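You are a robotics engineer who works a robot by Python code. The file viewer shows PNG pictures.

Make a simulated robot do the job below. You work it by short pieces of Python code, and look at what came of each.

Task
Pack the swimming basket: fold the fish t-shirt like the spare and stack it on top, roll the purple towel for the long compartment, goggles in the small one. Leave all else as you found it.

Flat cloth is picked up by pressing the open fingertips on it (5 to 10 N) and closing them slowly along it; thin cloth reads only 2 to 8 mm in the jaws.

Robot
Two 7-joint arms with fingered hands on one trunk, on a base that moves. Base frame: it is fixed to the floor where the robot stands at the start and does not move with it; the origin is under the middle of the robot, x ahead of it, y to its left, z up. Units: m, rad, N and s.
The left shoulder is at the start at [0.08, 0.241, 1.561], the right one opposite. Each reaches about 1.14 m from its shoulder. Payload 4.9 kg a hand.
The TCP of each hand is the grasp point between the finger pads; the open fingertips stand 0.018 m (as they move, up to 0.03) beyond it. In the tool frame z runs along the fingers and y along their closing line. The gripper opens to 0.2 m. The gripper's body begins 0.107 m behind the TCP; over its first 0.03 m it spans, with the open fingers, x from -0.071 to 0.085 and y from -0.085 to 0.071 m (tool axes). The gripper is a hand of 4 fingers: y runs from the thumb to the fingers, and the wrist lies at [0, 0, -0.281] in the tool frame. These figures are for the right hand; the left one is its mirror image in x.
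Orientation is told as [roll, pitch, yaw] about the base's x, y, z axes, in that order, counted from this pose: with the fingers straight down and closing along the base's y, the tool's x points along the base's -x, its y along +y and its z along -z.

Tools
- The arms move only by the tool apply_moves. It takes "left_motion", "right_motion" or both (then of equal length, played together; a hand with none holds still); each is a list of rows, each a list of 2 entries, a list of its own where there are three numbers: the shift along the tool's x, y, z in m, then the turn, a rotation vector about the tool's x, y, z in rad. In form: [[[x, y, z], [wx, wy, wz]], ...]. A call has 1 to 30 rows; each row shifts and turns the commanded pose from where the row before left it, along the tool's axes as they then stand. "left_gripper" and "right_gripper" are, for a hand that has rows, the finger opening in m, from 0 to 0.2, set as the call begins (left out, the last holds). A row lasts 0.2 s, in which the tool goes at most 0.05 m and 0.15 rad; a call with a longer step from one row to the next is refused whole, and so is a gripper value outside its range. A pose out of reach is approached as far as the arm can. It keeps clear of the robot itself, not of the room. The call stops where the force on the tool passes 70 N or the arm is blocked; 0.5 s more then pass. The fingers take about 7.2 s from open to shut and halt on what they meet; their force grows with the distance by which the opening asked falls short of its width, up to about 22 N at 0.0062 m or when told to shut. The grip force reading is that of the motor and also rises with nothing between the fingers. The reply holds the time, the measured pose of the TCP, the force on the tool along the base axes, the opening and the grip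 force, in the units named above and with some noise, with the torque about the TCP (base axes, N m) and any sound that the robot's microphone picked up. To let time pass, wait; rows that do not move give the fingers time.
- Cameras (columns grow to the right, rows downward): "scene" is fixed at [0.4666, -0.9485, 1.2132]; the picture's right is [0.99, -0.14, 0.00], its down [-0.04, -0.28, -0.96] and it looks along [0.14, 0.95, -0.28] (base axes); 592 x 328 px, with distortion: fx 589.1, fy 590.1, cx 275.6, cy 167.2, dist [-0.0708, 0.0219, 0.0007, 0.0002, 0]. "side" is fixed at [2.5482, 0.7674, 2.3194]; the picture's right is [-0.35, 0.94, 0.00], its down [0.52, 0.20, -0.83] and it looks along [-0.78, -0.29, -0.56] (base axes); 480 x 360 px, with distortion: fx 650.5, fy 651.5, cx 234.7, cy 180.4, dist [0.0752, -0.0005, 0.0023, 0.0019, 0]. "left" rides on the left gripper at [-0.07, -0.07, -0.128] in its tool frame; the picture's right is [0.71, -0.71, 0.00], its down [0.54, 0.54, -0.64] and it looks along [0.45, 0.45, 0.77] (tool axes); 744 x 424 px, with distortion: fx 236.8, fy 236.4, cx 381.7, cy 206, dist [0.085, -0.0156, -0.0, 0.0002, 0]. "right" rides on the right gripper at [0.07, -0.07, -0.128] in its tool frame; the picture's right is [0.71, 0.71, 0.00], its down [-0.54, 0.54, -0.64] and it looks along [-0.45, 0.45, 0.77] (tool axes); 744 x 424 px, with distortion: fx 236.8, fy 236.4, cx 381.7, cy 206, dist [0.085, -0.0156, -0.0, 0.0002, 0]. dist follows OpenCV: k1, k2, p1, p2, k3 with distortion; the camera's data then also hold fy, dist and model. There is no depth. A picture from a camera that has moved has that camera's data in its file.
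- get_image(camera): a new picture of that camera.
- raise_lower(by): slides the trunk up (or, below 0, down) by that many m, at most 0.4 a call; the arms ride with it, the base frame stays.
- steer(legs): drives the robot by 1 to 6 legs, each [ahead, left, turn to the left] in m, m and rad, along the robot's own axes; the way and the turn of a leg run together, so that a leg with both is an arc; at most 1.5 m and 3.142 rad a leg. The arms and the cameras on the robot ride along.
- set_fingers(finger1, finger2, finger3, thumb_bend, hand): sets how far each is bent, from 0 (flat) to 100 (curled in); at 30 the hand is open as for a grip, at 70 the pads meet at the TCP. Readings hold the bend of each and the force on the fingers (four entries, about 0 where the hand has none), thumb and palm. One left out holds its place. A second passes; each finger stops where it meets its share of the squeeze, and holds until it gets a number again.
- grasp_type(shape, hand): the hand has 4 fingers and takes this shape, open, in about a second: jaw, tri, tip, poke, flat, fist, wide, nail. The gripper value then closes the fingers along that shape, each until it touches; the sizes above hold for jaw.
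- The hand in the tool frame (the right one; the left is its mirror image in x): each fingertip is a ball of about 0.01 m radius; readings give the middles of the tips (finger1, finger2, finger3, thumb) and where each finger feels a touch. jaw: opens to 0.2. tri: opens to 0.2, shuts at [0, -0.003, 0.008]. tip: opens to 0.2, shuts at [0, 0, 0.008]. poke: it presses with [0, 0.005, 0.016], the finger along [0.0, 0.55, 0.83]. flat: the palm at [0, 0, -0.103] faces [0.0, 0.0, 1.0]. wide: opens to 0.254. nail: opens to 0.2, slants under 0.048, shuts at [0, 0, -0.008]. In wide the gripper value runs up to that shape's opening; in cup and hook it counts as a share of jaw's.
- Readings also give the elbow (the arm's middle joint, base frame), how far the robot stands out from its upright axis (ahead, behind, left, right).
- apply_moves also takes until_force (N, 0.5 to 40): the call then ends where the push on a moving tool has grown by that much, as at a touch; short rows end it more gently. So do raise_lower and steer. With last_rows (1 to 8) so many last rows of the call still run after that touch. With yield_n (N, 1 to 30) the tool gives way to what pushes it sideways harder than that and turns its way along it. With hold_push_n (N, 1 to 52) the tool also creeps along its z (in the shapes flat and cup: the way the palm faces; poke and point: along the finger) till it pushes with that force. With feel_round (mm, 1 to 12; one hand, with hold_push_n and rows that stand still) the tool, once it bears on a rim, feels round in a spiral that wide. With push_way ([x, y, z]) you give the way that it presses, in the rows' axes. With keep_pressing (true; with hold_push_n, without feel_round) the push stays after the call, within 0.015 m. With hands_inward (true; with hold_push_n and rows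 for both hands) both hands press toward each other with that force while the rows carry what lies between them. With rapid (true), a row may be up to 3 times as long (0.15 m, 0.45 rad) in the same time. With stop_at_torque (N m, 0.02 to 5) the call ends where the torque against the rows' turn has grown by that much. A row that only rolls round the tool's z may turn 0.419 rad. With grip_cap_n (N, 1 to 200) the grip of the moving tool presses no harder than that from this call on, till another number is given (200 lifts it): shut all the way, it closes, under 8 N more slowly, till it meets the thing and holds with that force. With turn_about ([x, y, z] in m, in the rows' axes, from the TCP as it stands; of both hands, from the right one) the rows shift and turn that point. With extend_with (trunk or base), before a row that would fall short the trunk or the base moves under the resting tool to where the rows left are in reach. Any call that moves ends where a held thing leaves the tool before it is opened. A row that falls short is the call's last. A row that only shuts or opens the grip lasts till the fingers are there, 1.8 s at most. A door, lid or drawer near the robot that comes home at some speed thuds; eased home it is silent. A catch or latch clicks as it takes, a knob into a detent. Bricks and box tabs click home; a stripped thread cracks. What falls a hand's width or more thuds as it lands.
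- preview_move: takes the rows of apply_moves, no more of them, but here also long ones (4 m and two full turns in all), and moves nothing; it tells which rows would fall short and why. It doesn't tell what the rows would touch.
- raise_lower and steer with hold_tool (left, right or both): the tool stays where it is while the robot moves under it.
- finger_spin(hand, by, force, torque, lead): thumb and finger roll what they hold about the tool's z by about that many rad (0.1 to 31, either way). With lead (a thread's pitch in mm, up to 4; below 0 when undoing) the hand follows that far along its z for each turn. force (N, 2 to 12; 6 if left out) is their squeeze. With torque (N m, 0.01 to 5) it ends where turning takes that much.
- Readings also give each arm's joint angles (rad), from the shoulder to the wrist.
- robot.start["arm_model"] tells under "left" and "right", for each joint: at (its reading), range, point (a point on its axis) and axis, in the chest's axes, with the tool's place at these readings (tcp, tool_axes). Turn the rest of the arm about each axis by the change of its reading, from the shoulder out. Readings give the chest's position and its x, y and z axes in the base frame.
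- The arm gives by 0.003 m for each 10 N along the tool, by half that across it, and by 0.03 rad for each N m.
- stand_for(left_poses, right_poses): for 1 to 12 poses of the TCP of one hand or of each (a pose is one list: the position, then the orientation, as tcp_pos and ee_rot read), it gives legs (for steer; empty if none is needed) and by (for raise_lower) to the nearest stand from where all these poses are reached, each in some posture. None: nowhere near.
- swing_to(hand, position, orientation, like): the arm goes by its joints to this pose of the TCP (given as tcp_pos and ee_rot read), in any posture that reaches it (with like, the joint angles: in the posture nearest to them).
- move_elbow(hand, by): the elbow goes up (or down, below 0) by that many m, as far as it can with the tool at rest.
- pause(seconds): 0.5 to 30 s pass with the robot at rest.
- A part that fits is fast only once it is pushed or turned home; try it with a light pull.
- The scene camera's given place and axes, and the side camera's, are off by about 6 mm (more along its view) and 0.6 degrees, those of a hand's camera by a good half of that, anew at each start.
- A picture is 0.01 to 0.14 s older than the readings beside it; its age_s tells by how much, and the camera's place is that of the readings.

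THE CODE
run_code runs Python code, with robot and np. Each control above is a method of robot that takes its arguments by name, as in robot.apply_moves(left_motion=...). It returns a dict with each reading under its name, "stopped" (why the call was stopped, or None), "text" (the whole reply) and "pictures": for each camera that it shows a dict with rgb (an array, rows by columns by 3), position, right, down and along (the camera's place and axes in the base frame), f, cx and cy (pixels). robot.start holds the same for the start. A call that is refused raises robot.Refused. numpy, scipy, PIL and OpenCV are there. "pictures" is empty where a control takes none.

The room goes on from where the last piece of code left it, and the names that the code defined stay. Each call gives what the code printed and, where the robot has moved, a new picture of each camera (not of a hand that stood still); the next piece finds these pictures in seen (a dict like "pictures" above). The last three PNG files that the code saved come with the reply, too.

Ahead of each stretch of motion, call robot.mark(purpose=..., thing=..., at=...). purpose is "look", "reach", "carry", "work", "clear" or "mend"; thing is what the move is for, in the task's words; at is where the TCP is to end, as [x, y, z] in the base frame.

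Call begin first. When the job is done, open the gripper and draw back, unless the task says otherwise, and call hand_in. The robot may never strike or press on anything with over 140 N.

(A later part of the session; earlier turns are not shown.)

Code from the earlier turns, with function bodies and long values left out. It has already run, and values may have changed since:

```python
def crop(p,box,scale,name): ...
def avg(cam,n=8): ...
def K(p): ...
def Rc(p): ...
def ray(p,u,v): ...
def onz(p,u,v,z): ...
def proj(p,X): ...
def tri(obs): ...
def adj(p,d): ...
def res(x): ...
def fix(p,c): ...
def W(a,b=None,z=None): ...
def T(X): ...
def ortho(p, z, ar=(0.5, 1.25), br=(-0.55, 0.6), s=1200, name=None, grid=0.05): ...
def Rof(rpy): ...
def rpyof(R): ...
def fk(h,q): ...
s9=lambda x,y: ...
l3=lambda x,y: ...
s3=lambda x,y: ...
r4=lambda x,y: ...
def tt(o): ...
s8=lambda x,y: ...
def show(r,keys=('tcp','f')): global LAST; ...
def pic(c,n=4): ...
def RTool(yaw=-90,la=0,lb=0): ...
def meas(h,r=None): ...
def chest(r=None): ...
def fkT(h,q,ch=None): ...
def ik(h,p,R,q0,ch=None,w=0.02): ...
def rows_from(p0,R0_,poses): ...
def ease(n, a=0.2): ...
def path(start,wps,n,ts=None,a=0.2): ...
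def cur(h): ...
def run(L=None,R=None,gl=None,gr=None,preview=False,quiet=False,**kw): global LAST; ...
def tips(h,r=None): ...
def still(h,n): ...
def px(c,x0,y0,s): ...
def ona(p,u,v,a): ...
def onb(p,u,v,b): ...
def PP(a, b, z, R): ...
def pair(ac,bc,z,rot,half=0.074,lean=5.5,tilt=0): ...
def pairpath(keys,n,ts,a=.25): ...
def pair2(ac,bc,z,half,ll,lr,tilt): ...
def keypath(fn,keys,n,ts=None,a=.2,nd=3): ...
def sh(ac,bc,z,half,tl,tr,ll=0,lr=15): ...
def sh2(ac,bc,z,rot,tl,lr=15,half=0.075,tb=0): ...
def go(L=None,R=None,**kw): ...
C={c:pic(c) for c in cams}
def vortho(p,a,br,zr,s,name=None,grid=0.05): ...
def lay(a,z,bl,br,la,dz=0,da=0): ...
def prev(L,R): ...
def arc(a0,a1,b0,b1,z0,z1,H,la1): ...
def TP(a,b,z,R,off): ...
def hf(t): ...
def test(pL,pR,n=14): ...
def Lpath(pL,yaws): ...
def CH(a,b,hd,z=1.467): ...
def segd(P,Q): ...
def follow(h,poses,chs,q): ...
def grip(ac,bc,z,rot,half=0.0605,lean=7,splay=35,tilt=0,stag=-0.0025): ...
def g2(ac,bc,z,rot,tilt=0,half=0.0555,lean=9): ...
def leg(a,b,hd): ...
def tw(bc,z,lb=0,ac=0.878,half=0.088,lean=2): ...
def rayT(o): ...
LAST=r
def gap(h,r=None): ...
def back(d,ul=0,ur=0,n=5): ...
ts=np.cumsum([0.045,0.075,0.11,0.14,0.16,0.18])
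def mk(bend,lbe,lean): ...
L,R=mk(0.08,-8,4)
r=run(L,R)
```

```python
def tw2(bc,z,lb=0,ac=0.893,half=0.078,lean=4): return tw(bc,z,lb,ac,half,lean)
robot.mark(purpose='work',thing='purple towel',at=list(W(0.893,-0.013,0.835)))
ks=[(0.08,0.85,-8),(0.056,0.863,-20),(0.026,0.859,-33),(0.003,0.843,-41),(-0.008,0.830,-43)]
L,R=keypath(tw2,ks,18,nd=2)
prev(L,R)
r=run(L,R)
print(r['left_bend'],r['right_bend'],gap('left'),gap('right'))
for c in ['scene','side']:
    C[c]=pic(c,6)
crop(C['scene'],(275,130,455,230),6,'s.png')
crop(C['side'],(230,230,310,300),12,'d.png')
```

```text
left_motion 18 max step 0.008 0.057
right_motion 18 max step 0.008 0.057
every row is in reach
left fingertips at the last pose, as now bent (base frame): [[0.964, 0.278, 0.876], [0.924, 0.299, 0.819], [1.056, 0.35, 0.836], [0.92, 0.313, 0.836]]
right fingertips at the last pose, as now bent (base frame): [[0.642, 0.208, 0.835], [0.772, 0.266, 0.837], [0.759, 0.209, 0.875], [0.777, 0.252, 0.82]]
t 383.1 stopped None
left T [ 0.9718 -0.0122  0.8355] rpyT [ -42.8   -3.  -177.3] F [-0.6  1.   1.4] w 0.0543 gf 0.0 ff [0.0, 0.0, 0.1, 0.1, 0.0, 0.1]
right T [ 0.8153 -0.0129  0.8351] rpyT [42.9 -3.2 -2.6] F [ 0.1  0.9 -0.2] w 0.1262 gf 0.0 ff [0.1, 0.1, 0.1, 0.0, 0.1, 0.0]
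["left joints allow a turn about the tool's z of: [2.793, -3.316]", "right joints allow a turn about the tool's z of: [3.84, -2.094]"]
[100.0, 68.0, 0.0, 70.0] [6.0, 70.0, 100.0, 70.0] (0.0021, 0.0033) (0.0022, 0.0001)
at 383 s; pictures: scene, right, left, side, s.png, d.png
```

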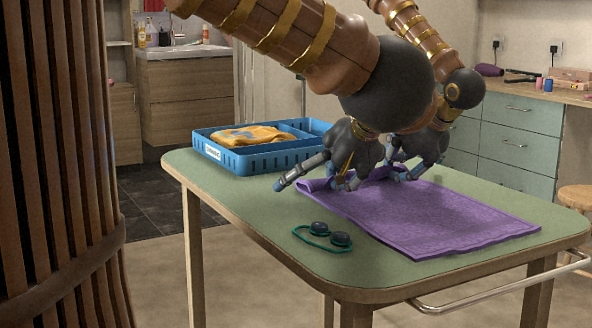

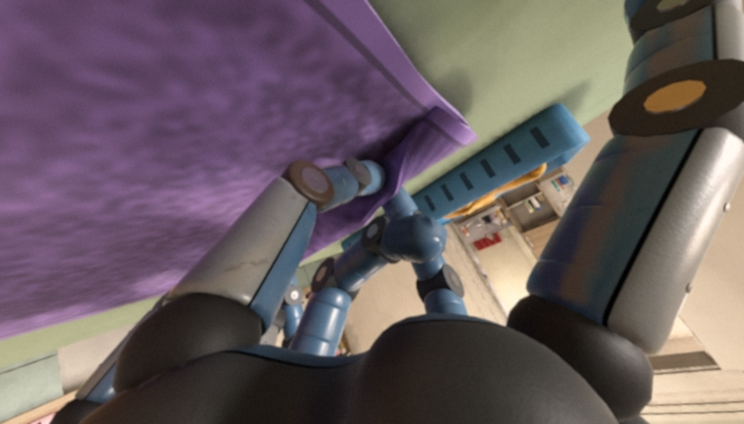

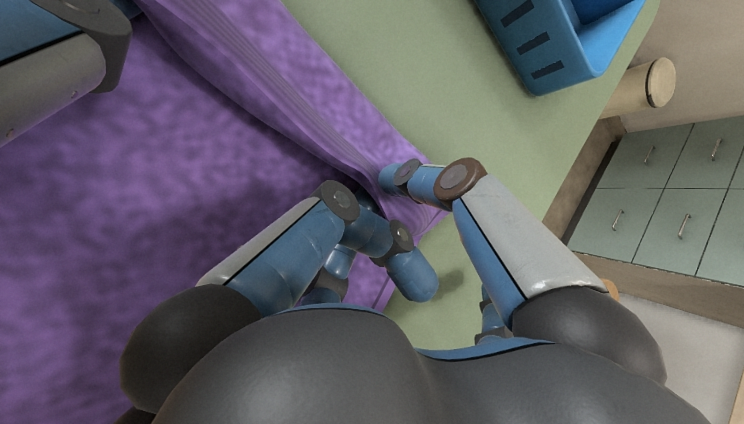

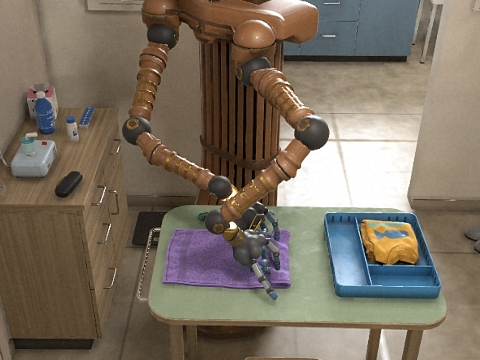

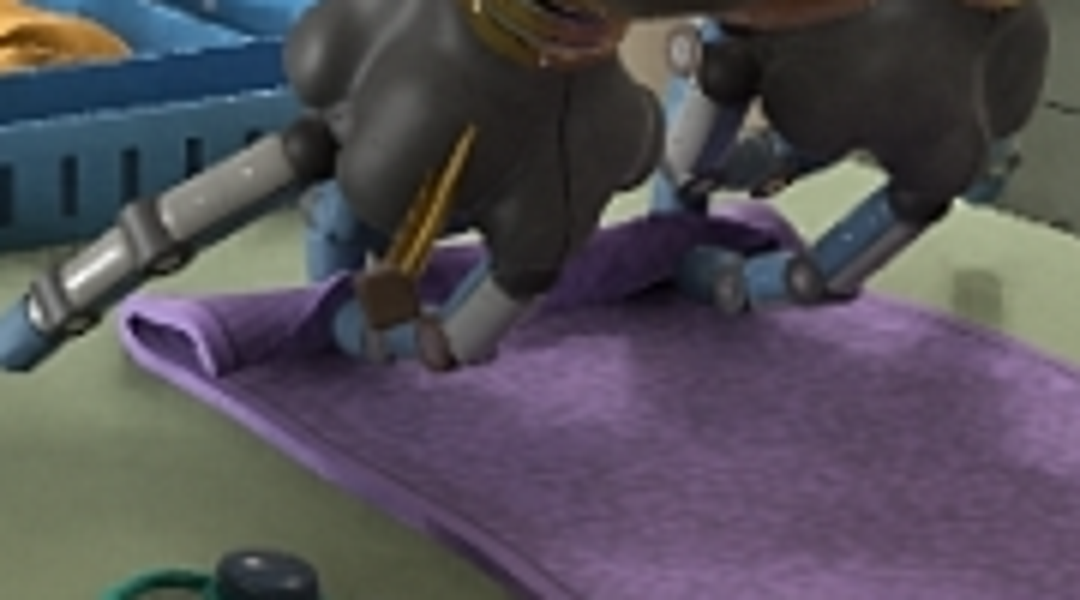

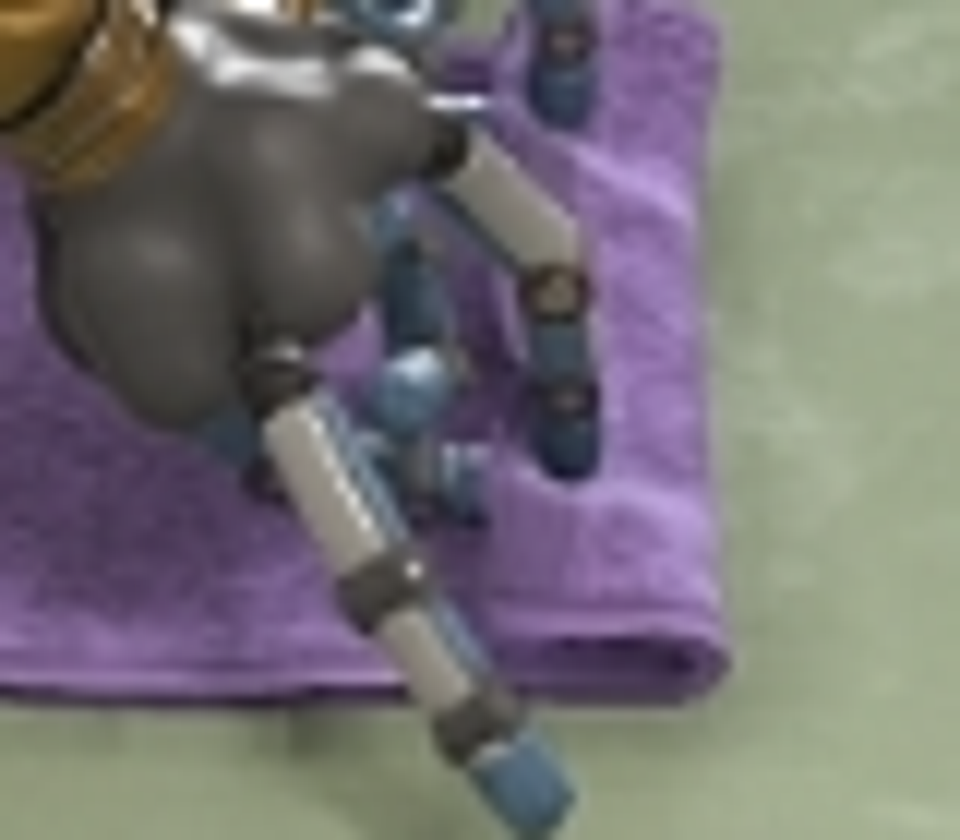

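```python
for c in ['scene','right','left']:
    C[c]=pic(c,10)
crop(C['scene'],(290,165,350,205),18,'s.png')
crop(C['right'],(330,60,510,230),6,'r.png')
vortho(C['side'],1.04,(-0.08,0.08),(0.78,0.87),6000,'v.png',grid=0.02)
```

```text
at 383 s; pictures: s.png, r.png, v.png
```

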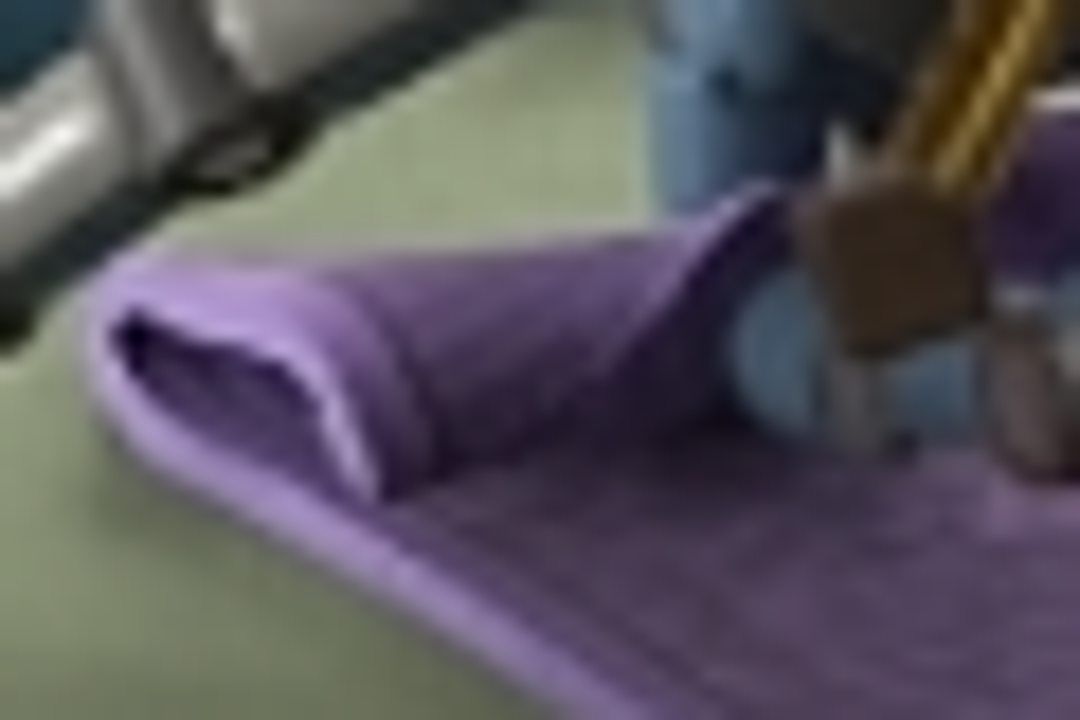

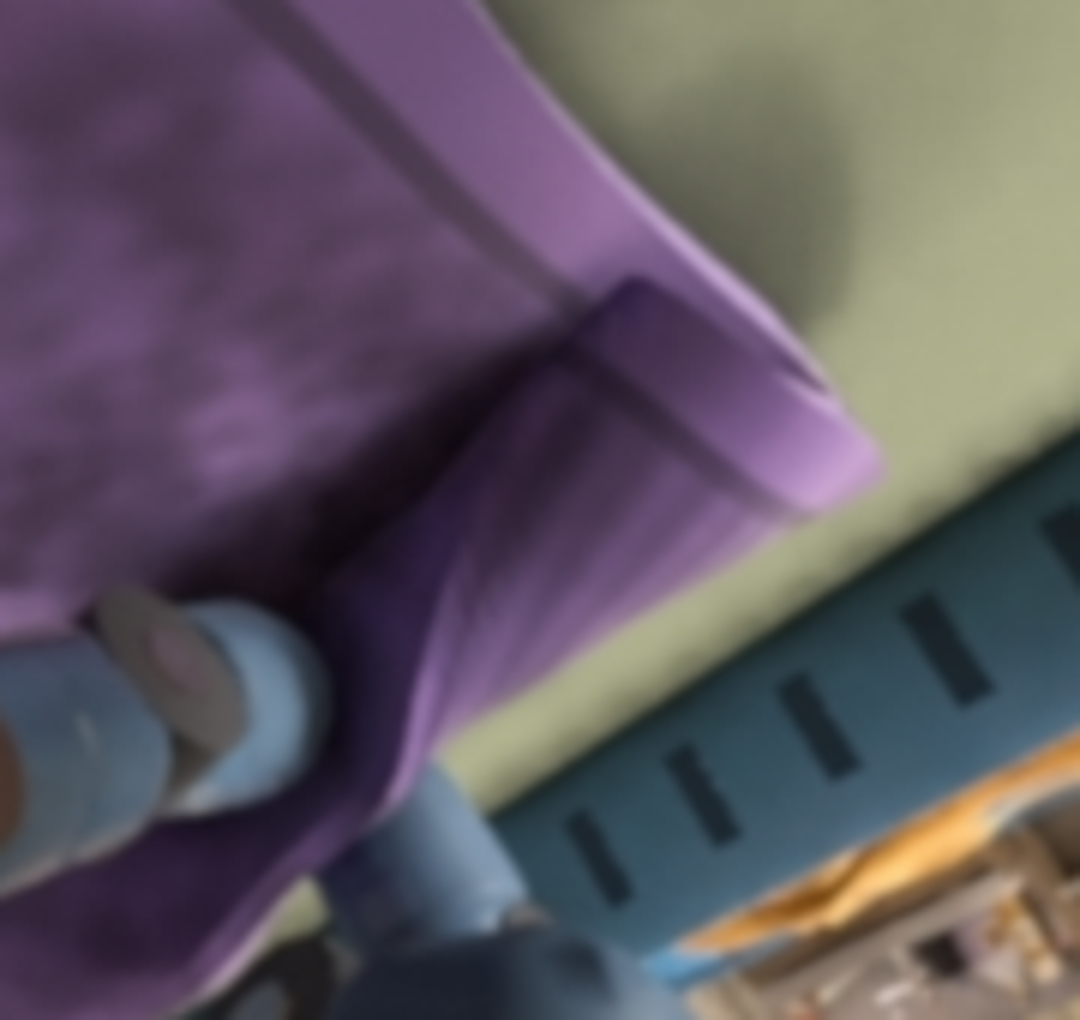

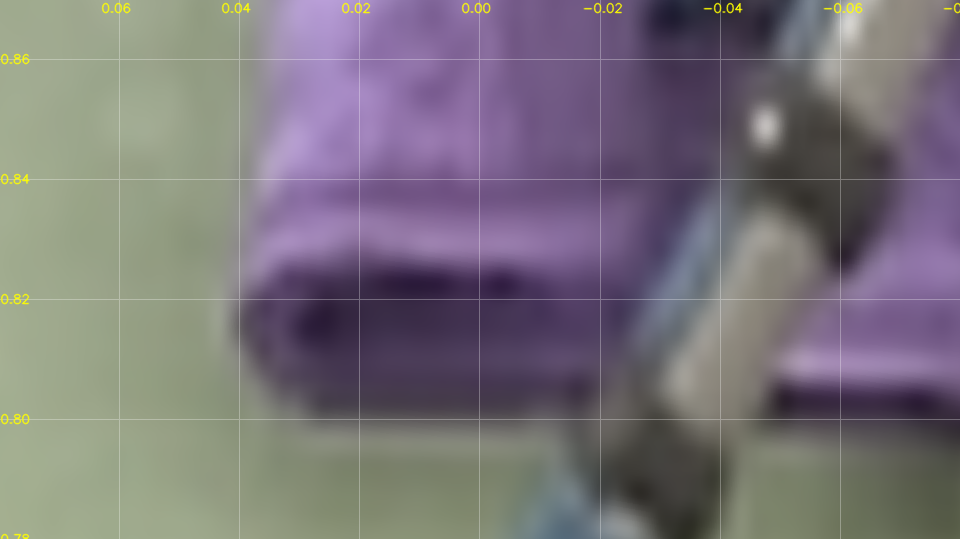

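```python
robot.mark(purpose='work',thing='purple towel',at=list(W(0.893,0.014,0.835)))
ks=[(-0.008,0.830,-43),(0.005,0.834,-46),(0.019,0.830,-47)]
L,R=keypath(tw2,ks,8,nd=2)
r=run(L,R)
print(r['left_bend'],r['right_bend'],gap('left'),gap('right'))
for c in ['scene','side','right']:
    C[c]=pic(c,8)
crop(C['scene'],(275,140,435,220),7,'s.png')
crop(C['right'],(280,40,520,290),4,'r.png')
vortho(C['side'],1.04,(-0.08,0.1),(0.78,0.88),5000,'v.png',grid=0.02)
```

```text
t 385.0 stopped None
left T [0.9718 0.0142 0.835 ] rpyT [ -47.1   -2.9 -177.1] F [ 0.8 -1.1  0.3] w 0.0543 gf 0.0 ff [0.0, 0.0, 0.1, 0.0, 0.0, 0.1]
right T [0.8155 0.014  0.8351] rpyT [47.  -2.7 -3. ] F [-0.2 -1.5  1. ] w 0.1262 gf 0.0 ff [0.0, 0.0, 0.0, 0.0, 0.0, 0.1]
["left joints allow a turn about the tool's z of: [2.793, -3.316]", "right joints allow a turn about the tool's z of: [3.84, -2.094]"]
[100.0, 68.0, 0.0, 70.0] [6.0, 70.0, 100.0, 70.0] (0.0021, 0.0033) (0.0019, 0.0009)
at 385 s; pictures: scene, right, left, side, s.png, r.png, v.png
```

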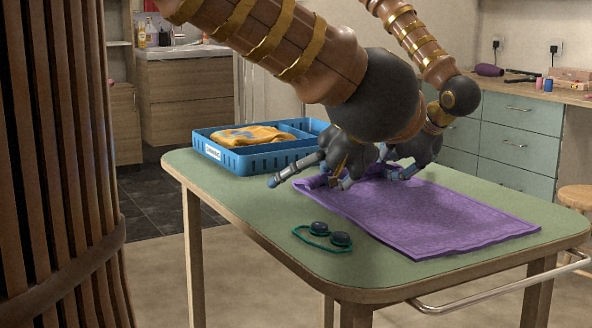

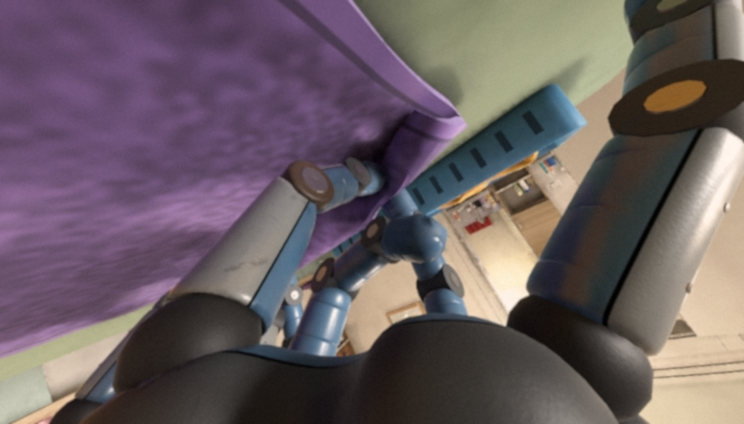

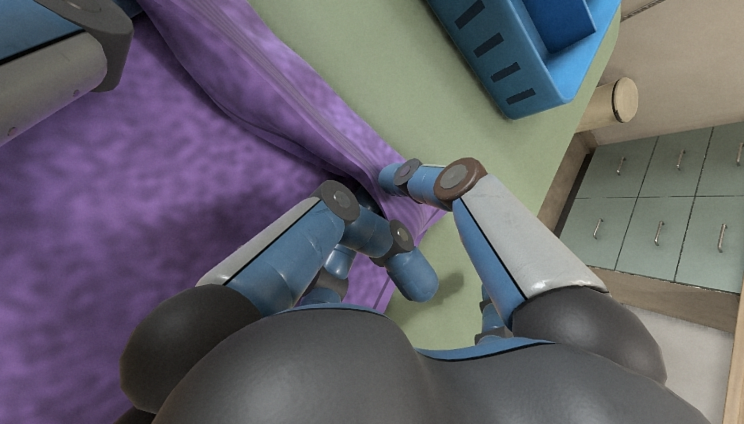

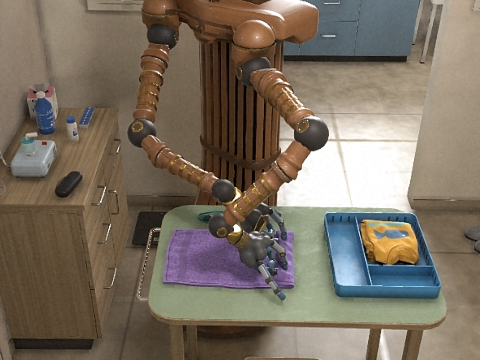

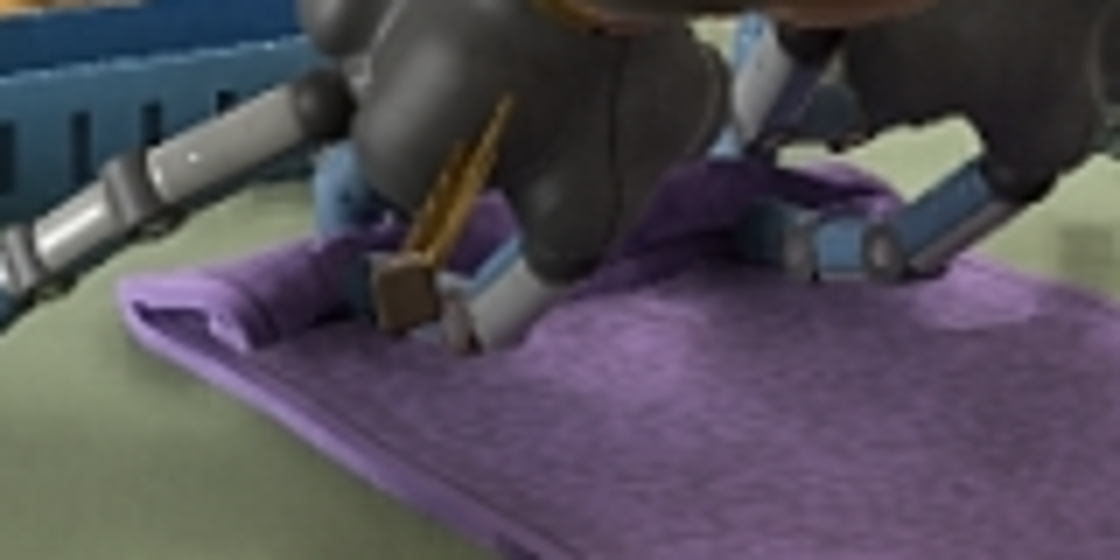

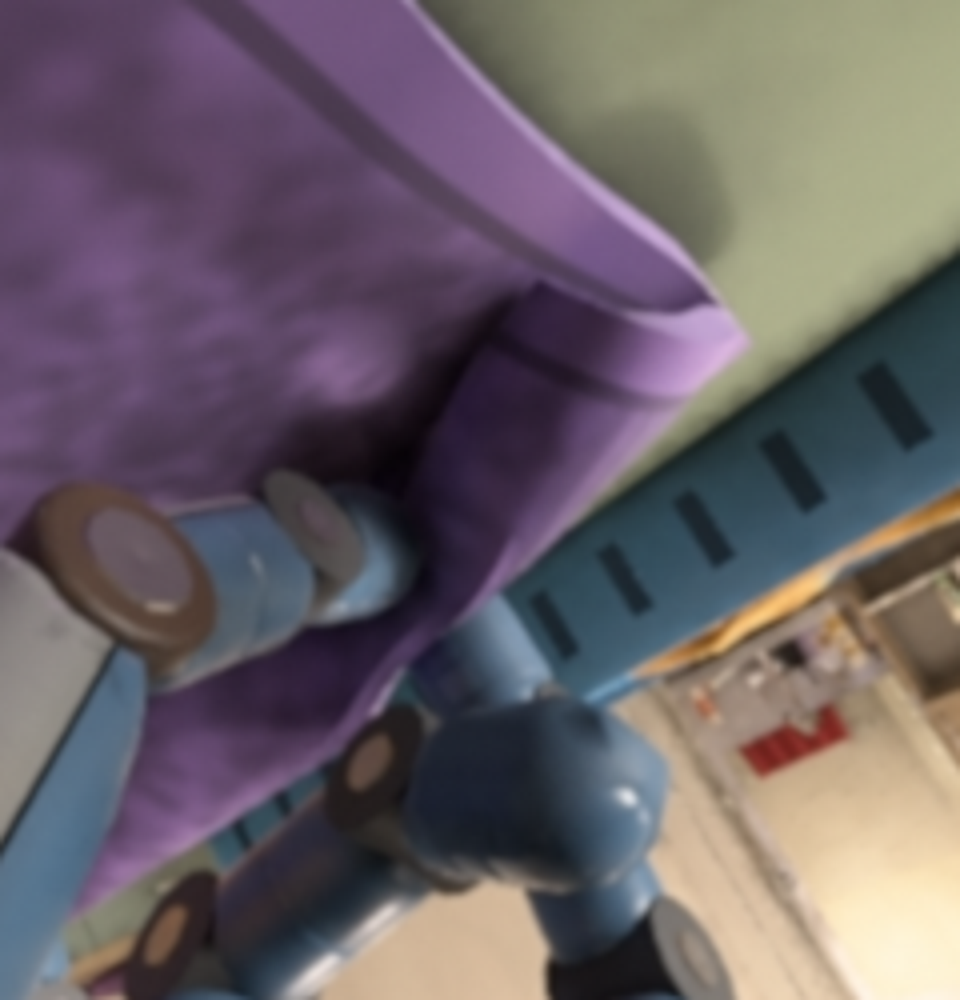

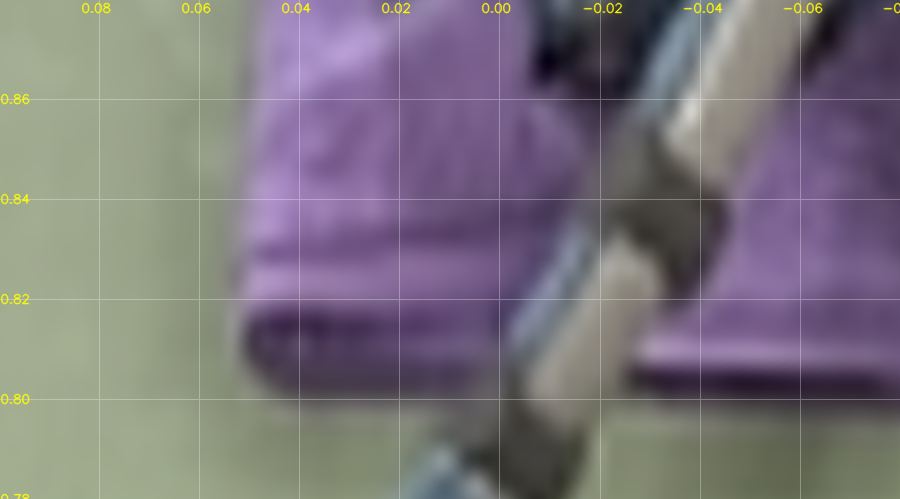

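```python
robot.mark(purpose='clear',thing='purple towel',at=list(W(0.893,0.03,0.885)))
show(robot.set_fingers(hand='left',thumb_bend=62))
show(robot.set_fingers(hand='right',finger2=62))
print(tips('left')[[1,3]],tips('right')[[1,3]])
ks=[(0.019,0.830,-47),(-0.005,0.831,-46),(-0.028,0.838,-42),(-0.033,0.865,-33),(0.0,0.882,-20),(0.03,0.878,-10)]
L,R=keypath(tw2,ks,20,nd=2)
r=go(L,R)
for c in ['scene','side','right','left']:
    C[c]=pic(c,8)
crop(C['scene'],(275,140,435,220),7,'s.png')
crop(C['side'],(245,220,320,300),12,'d.png')
vortho(C['side'],1.04,(-0.08,0.1),(0.78,0.88),5000,'v.png',grid=0.02)
```

```text
t 386.3 stopped None
left T [0.9718 0.0141 0.8351] rpyT [ -47.1   -2.9 -177.1] F [ 1.  -1.1  0.2] w 0.0589 gf 0.0 ff [0.1, 0.1, 0.0, 0.0, 0.1, 0.1]
right T [0.8153 0.0135 0.8349] rpyT [47.  -2.8 -3. ] F [ 0.3 -1.6  1.2] w 0.1262 gf 0.0 ff [0.0, 0.0, 0.0, 0.1, 0.1, 0.0]
t 387.6 stopped None
left T [0.9717 0.0141 0.8351] rpyT [ -47.1   -2.9 -177.1] F [ 0.9 -1.1  0.2] w 0.0578 gf 0.1 ff [0.1, 0.0, 0.0, 0.0, 0.1, 0.0]
right T [0.8153 0.0135 0.8348] rpyT [47.  -2.8 -3. ] F [ 0.2 -1.5  1. ] w 0.125 gf 0.1 ff [0.0, 0.1, 0.1, 0.1, 0.0, 0.0]
[[0.9709 0.014  0.8321]
 [0.9715 0.0363 0.8505]] [[0.8164 0.04   0.8512]
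 [0.8159 0.0153 0.8321]]
t 389.1 stopped stopped in row 7 (right hand): the held thing left the tool; the commanded pose is now the measured one
left T [ 0.9711 -0.0229  0.8387] rpyT [ -44.5   -3.  -177.2] F [-0.7 -0.1 -0.7] w 0.0578 gf 0.1 ff [0.0, 0.0, 0.1, 0.0, 0.1, 0.0]
right T [ 0.8151 -0.0236  0.8381] rpyT [44.6 -2.6 -3. ] F [ 0.2  0.3 -0.8] w 0.125 gf 0.0 ff [0.1, 0.0, 0.0, 0.0, 0.0, 0.0]
["left joints allow a turn about the tool's z of: [2.793, -3.316]", "right joints allow a turn about the tool's z of: [3.84, -2.094]", 'stopped in row 7 (right hand): the held thing left the tool; the commanded pose is now the measured one']
t 392.1 stopped None
left T [0.9715 0.0284 0.8862] rpyT [  -9.9   -3.8 -179.2] F [ 0.7 -2.3 -0.2] w 0.0578 gf 0.1 ff [0.0, 0.1, 0.1, 0.1, 0.0, 0.1]
right T [0.8145 0.0293 0.8858] rpyT [ 9.9 -3.9 -0.4] F [1.2 0.5 1.4] w 0.125 gf 0.1 ff [0.0, 0.0, 0.1, 0.0, 0.1, 0.0]
["left joints allow a turn about the tool's z of: [2.443, -3.665]", "right joints allow a turn about the tool's z of: [3.491, -2.443]"]
at 392 s; pictures: scene, right, left, side, s.png, d.png, v.png
```

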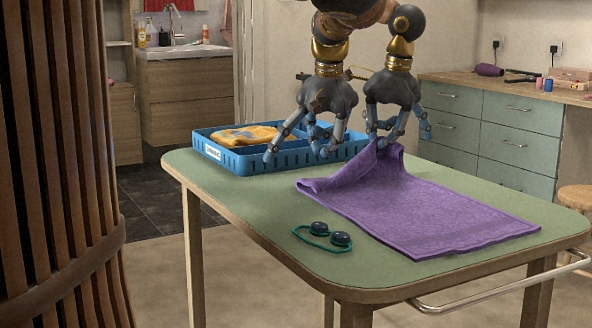

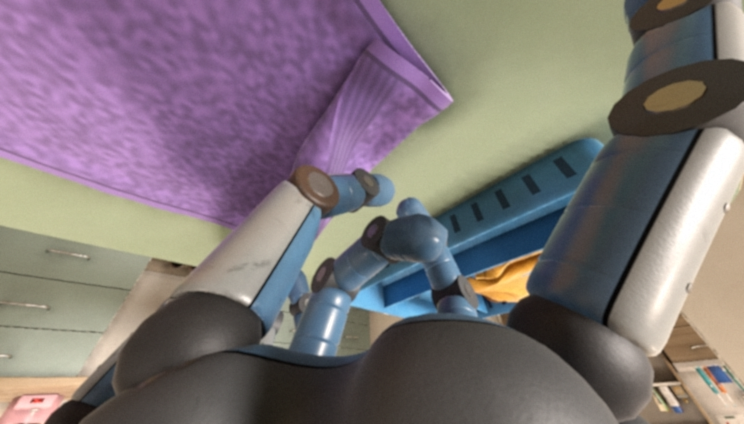

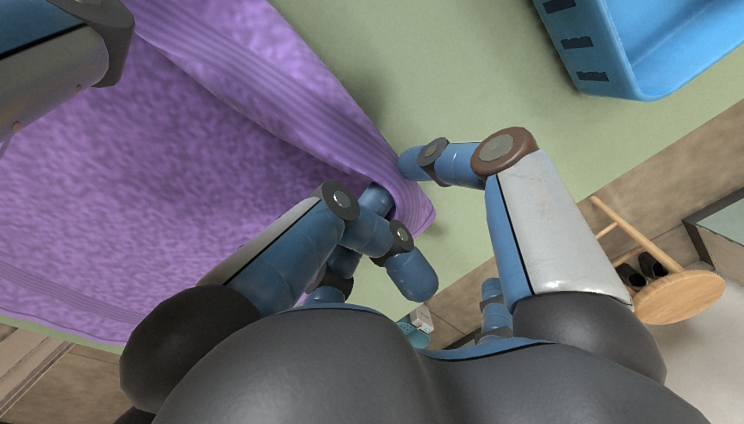

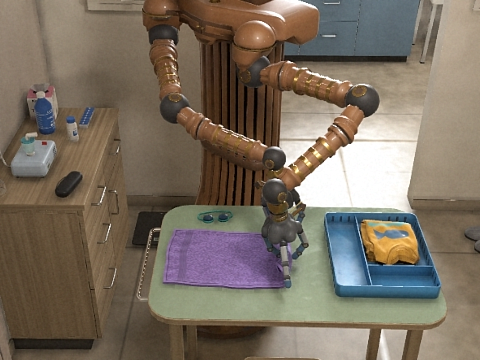

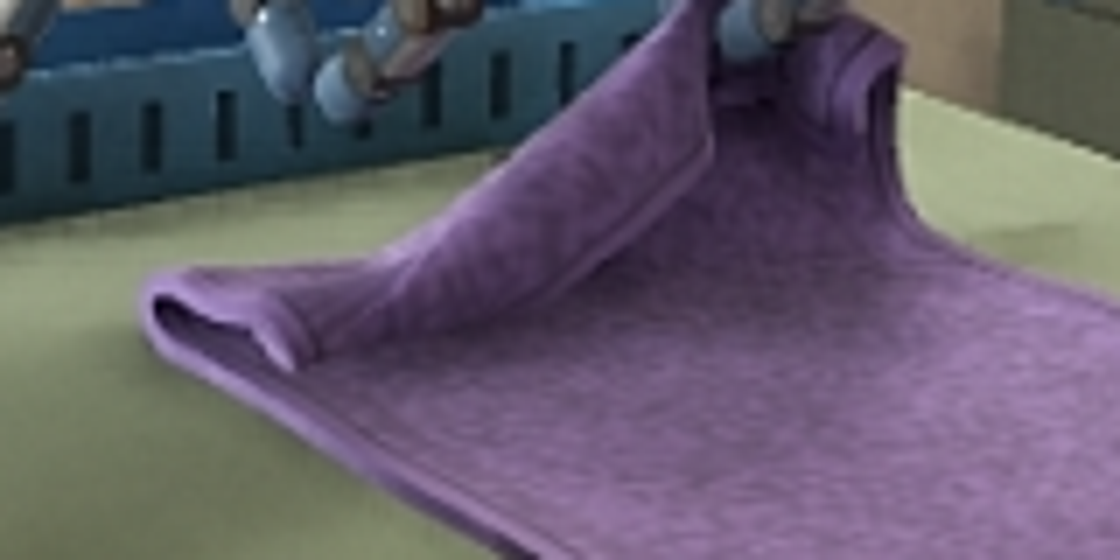

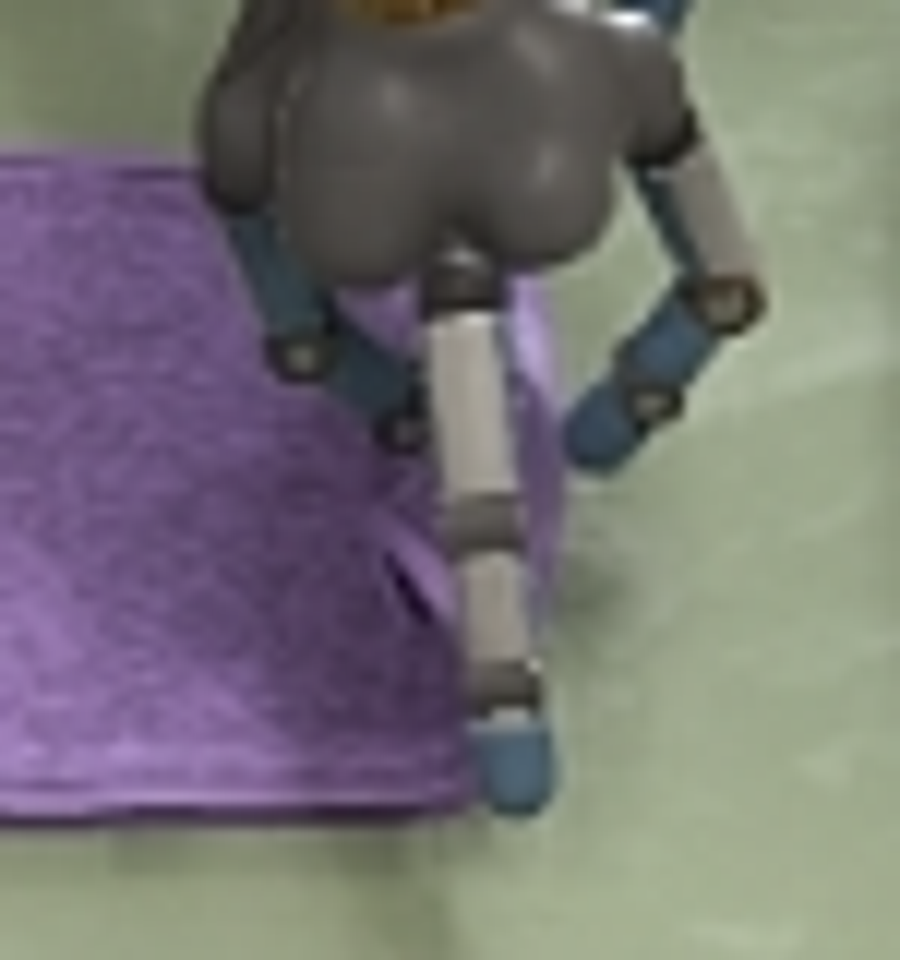

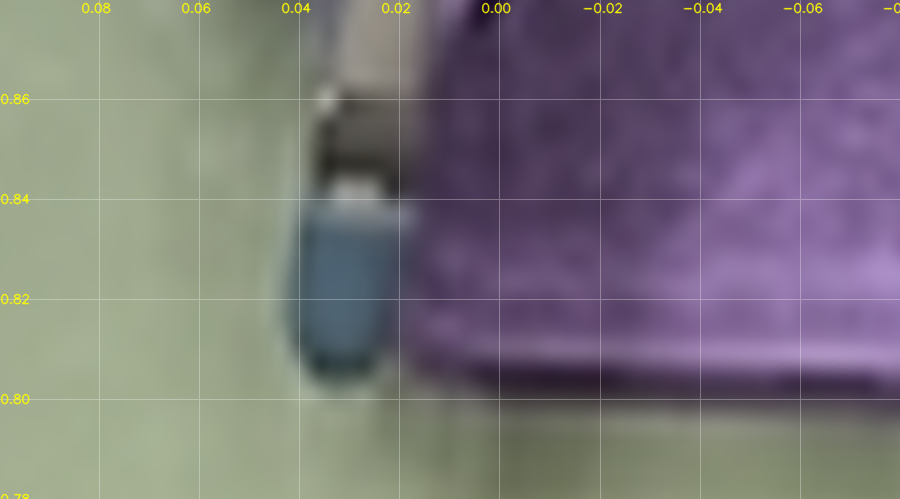

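```python
print(LAST['left_bend'],LAST['right_bend'],gap('left'),gap('right'))
print(tips('left')[[1,3]],tips('right')[[1,3]])
ortho(C['right'],0.82,(0.72,0.95),(-0.10,0.10),3500,'o.png',grid=0.02)
vortho(C['scene'],0.76,(-0.08,0.1),(0.78,0.88),5000,'v.png',grid=0.02)
ortho(C['left'],0.83,(0.76,1.06),(-0.10,0.10),3000,'o2.png',grid=0.02)
```

```text
[100.0, 74.0, 0.0, 63.0] [6.0, 62.0, 100.0, 74.0] (0.0087, -0.012) (0.0114, 0.0144)
[[0.9706 0.0264 0.8839]
 [0.9711 0.0554 0.8851]] [[0.8154 0.0604 0.8829]
 [0.8148 0.0283 0.8838]]
at 392 s; pictures: o.png, v.png, o2.png
```

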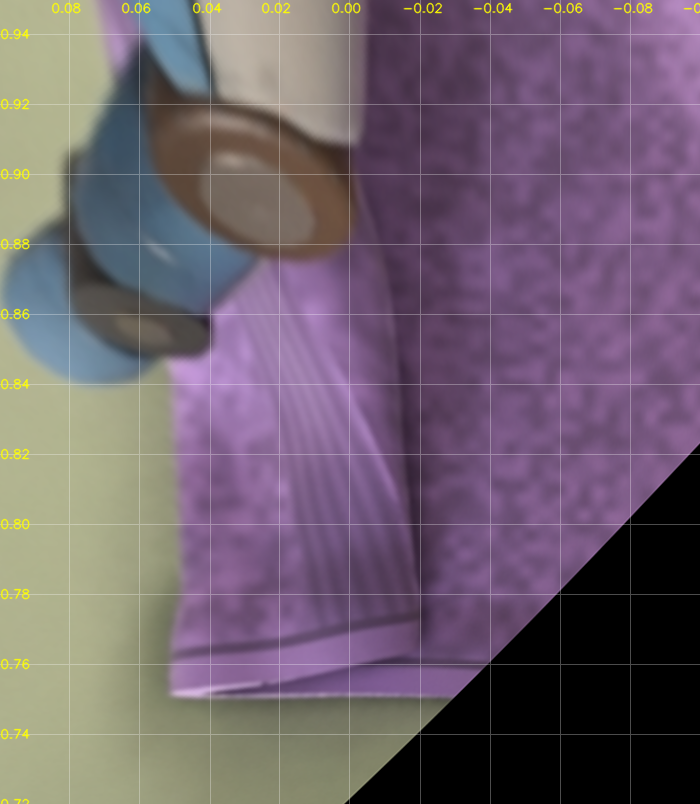

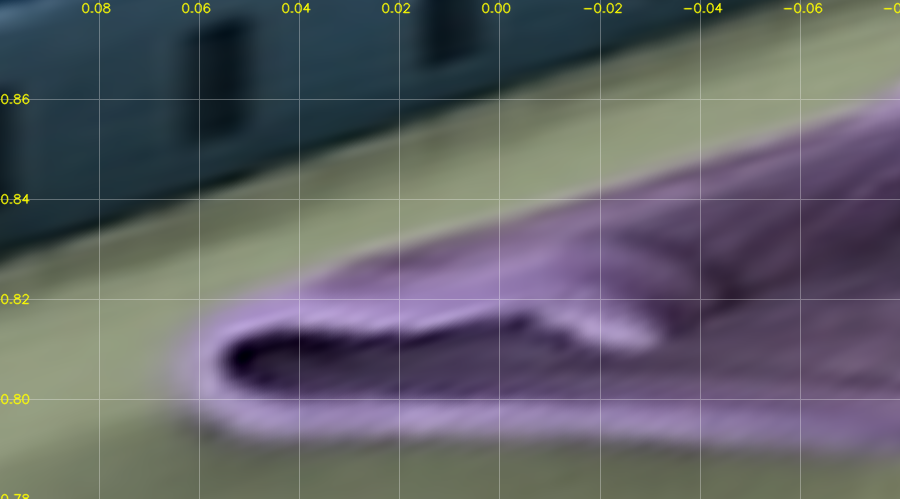

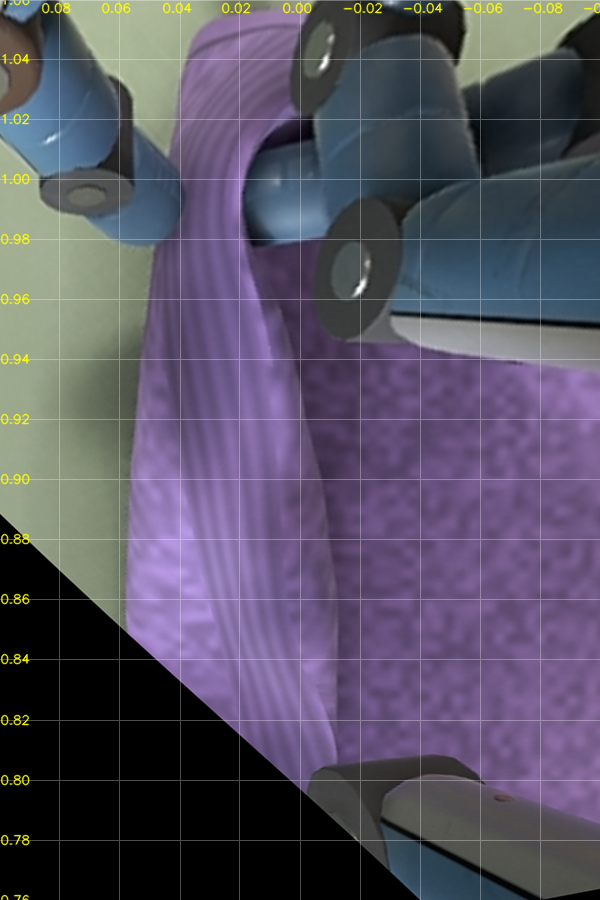

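```python
robot.mark(purpose='mend',thing='purple towel',at=list(W(0.971,-0.012,0.843)))
ks=[(0.03,0.878,-10),(0.018,0.852,-12),(0.004,0.841,-14),(-0.012,0.837,-16)]
L,_=keypath(tw2,ks,12,nd=2)
_,R=keypath(tw2,[(0.03,0.878,-10),(0.012,0.872,-16)],12,nd=2)
r=run(L,R)
print(gap('left'),tips('left')[[1,3]])
for c in ['scene','side','right','left']:
    C[c]=pic(c,6)
crop(C['scene'],(275,140,435,220),7,'s.png')
ortho(C['right'],0.82,(0.72,0.95),(-0.10,0.10),3500,'o.png',grid=0.02)
vortho(C['side'],1.04,(-0.08,0.1),(0.78,0.88),5000,'v.png',grid=0.02)
```

```text
t 395.0 stopped None
left T [ 0.972  -0.0141  0.8447] rpyT [ -15.7   -3.8 -179.1] F [ 1.3 -1.1  0.7] w 0.0578 gf 0.1 ff [0.0, 0.0, 0.1, 0.0, 0.1, 0.0]
right T [0.8145 0.0099 0.8798] rpyT [15.9 -4.  -1. ] F [-1.3  1.1  0.6] w 0.125 gf 0.0 ff [0.1, 0.0, 0.0, 0.1, 0.0, 0.0]
["left joints allow a turn about the tool's z of: [2.618, -3.665]", "right joints allow a turn about the tool's z of: [3.491, -2.443]"]
(0.0087, -0.012) [[ 0.9711 -0.0158  0.8422]
 [ 0.9717  0.0128  0.8463]]
at 395 s; pictures: scene, right, left, side, s.png, o.png, v.png
```

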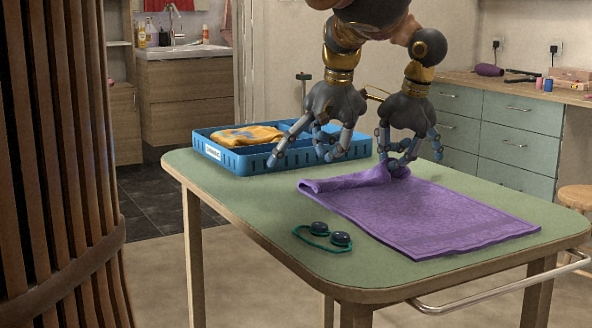

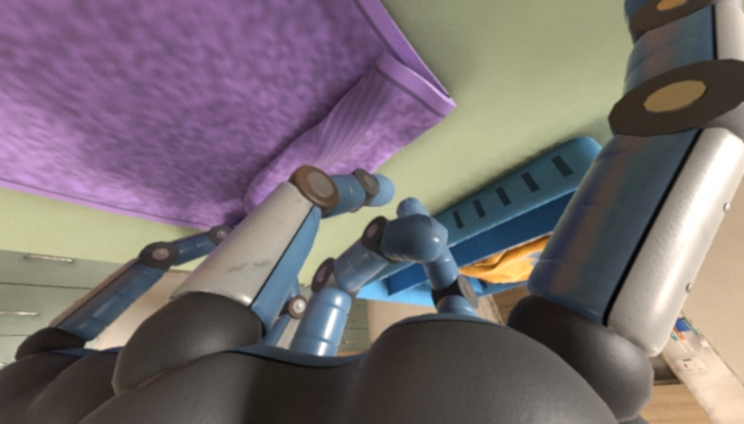

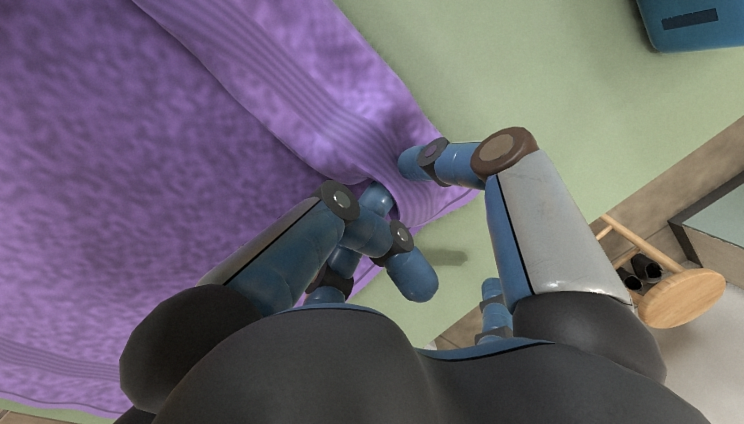

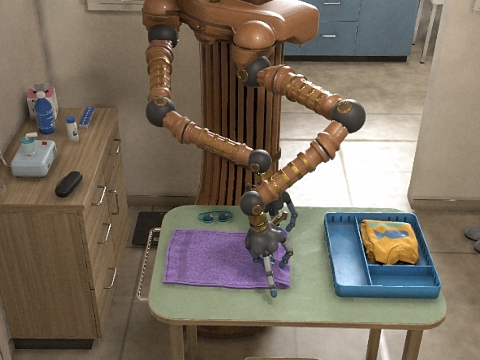

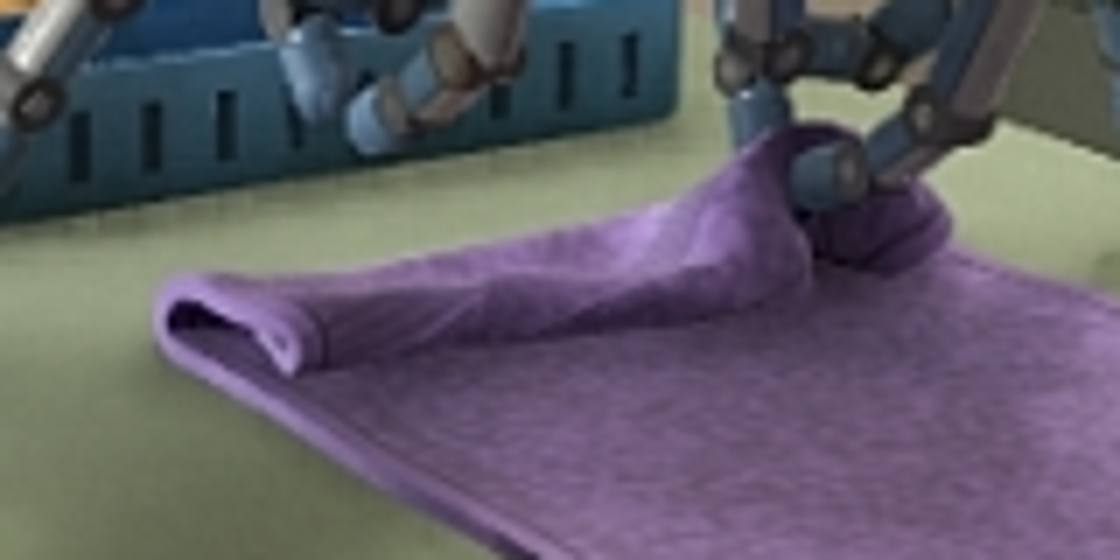

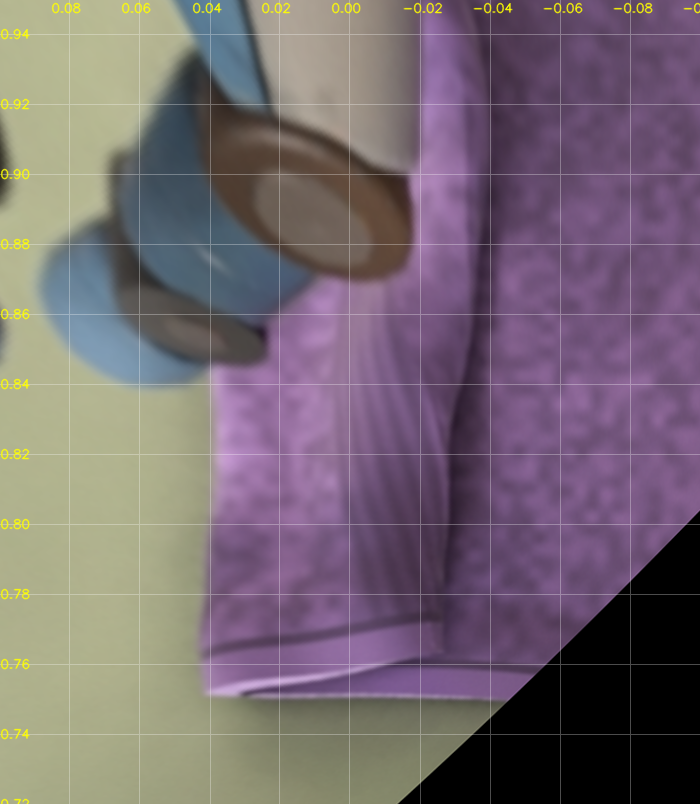

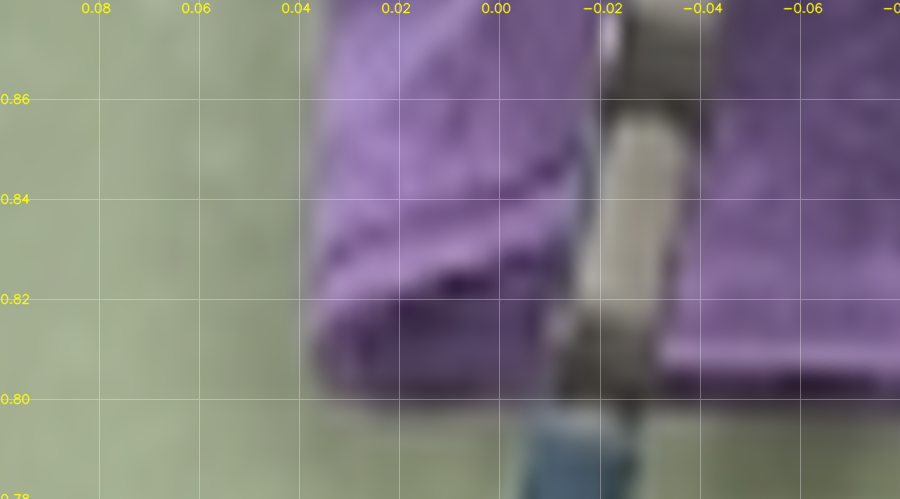

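```python
robot.mark(purpose='clear',thing='purple towel',at=list(W(0.971,-0.014,0.845)))
show(robot.set_fingers(hand='left',thumb_bend=52,finger2=52))
r=show(robot.set_fingers(hand='right',finger2=52,thumb_bend=52))
print(r['left_bend'],r['right_bend'])
print(tips('left')[[1,3]],tips('right')[[1,3]])
for c in ['scene','side','right','left']:
    C[c]=pic(c,6)
crop(C['scene'],(275,140,435,220),7,'s.png')
ortho(C['right'],0.825,(0.72,1.0),(-0.10,0.10),3000,'o.png',grid=0.02)
ortho(C['left'],0.83,(0.76,1.08),(-0.10,0.10),3000,'o2.png',grid=0.02)
```

```text
t 396.3 stopped None
left T [ 0.9719 -0.0141  0.8448] rpyT [ -15.7   -3.8 -179.1] F [ 1.3 -1.1  0.8] w 0.0726 gf 0.1 ff [0.0, 0.0, 0.0, 0.1, 0.0, 0.0]
right T [0.8144 0.0097 0.8799] rpyT [15.9 -4.  -1. ] F [-1.2  1.1  0.5] w 0.125 gf 0.1 ff [0.1, 0.0, 0.0, 0.0, 0.0, 0.1]
t 397.6 stopped None
left T [ 0.9719 -0.0141  0.8448] rpyT [ -15.7   -3.8 -179.1] F [ 1.3 -1.1  0.8] w 0.0737 gf 0.1 ff [0.0, 0.0, 0.0, 0.0, 0.0, 0.0]
right T [0.8144 0.0097 0.8799] rpyT [15.9 -4.  -1. ] F [-1.3  1.1  0.6] w 0.1307 gf 0.0 ff [0.0, 0.1, 0.0, 0.1, 0.0, 0.0]
[100.0, 53.0, 0.0, 52.0] [6.0, 52.0, 100.0, 58.0]
[[ 0.9704 -0.0636  0.8234]
 [ 0.9718  0.0393  0.8521]] [[ 0.8151  0.0636  0.8873]
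 [ 0.815  -0.0259  0.861 ]]
at 398 s; pictures: scene, right, left, side, s.png, o.png, o2.png
```

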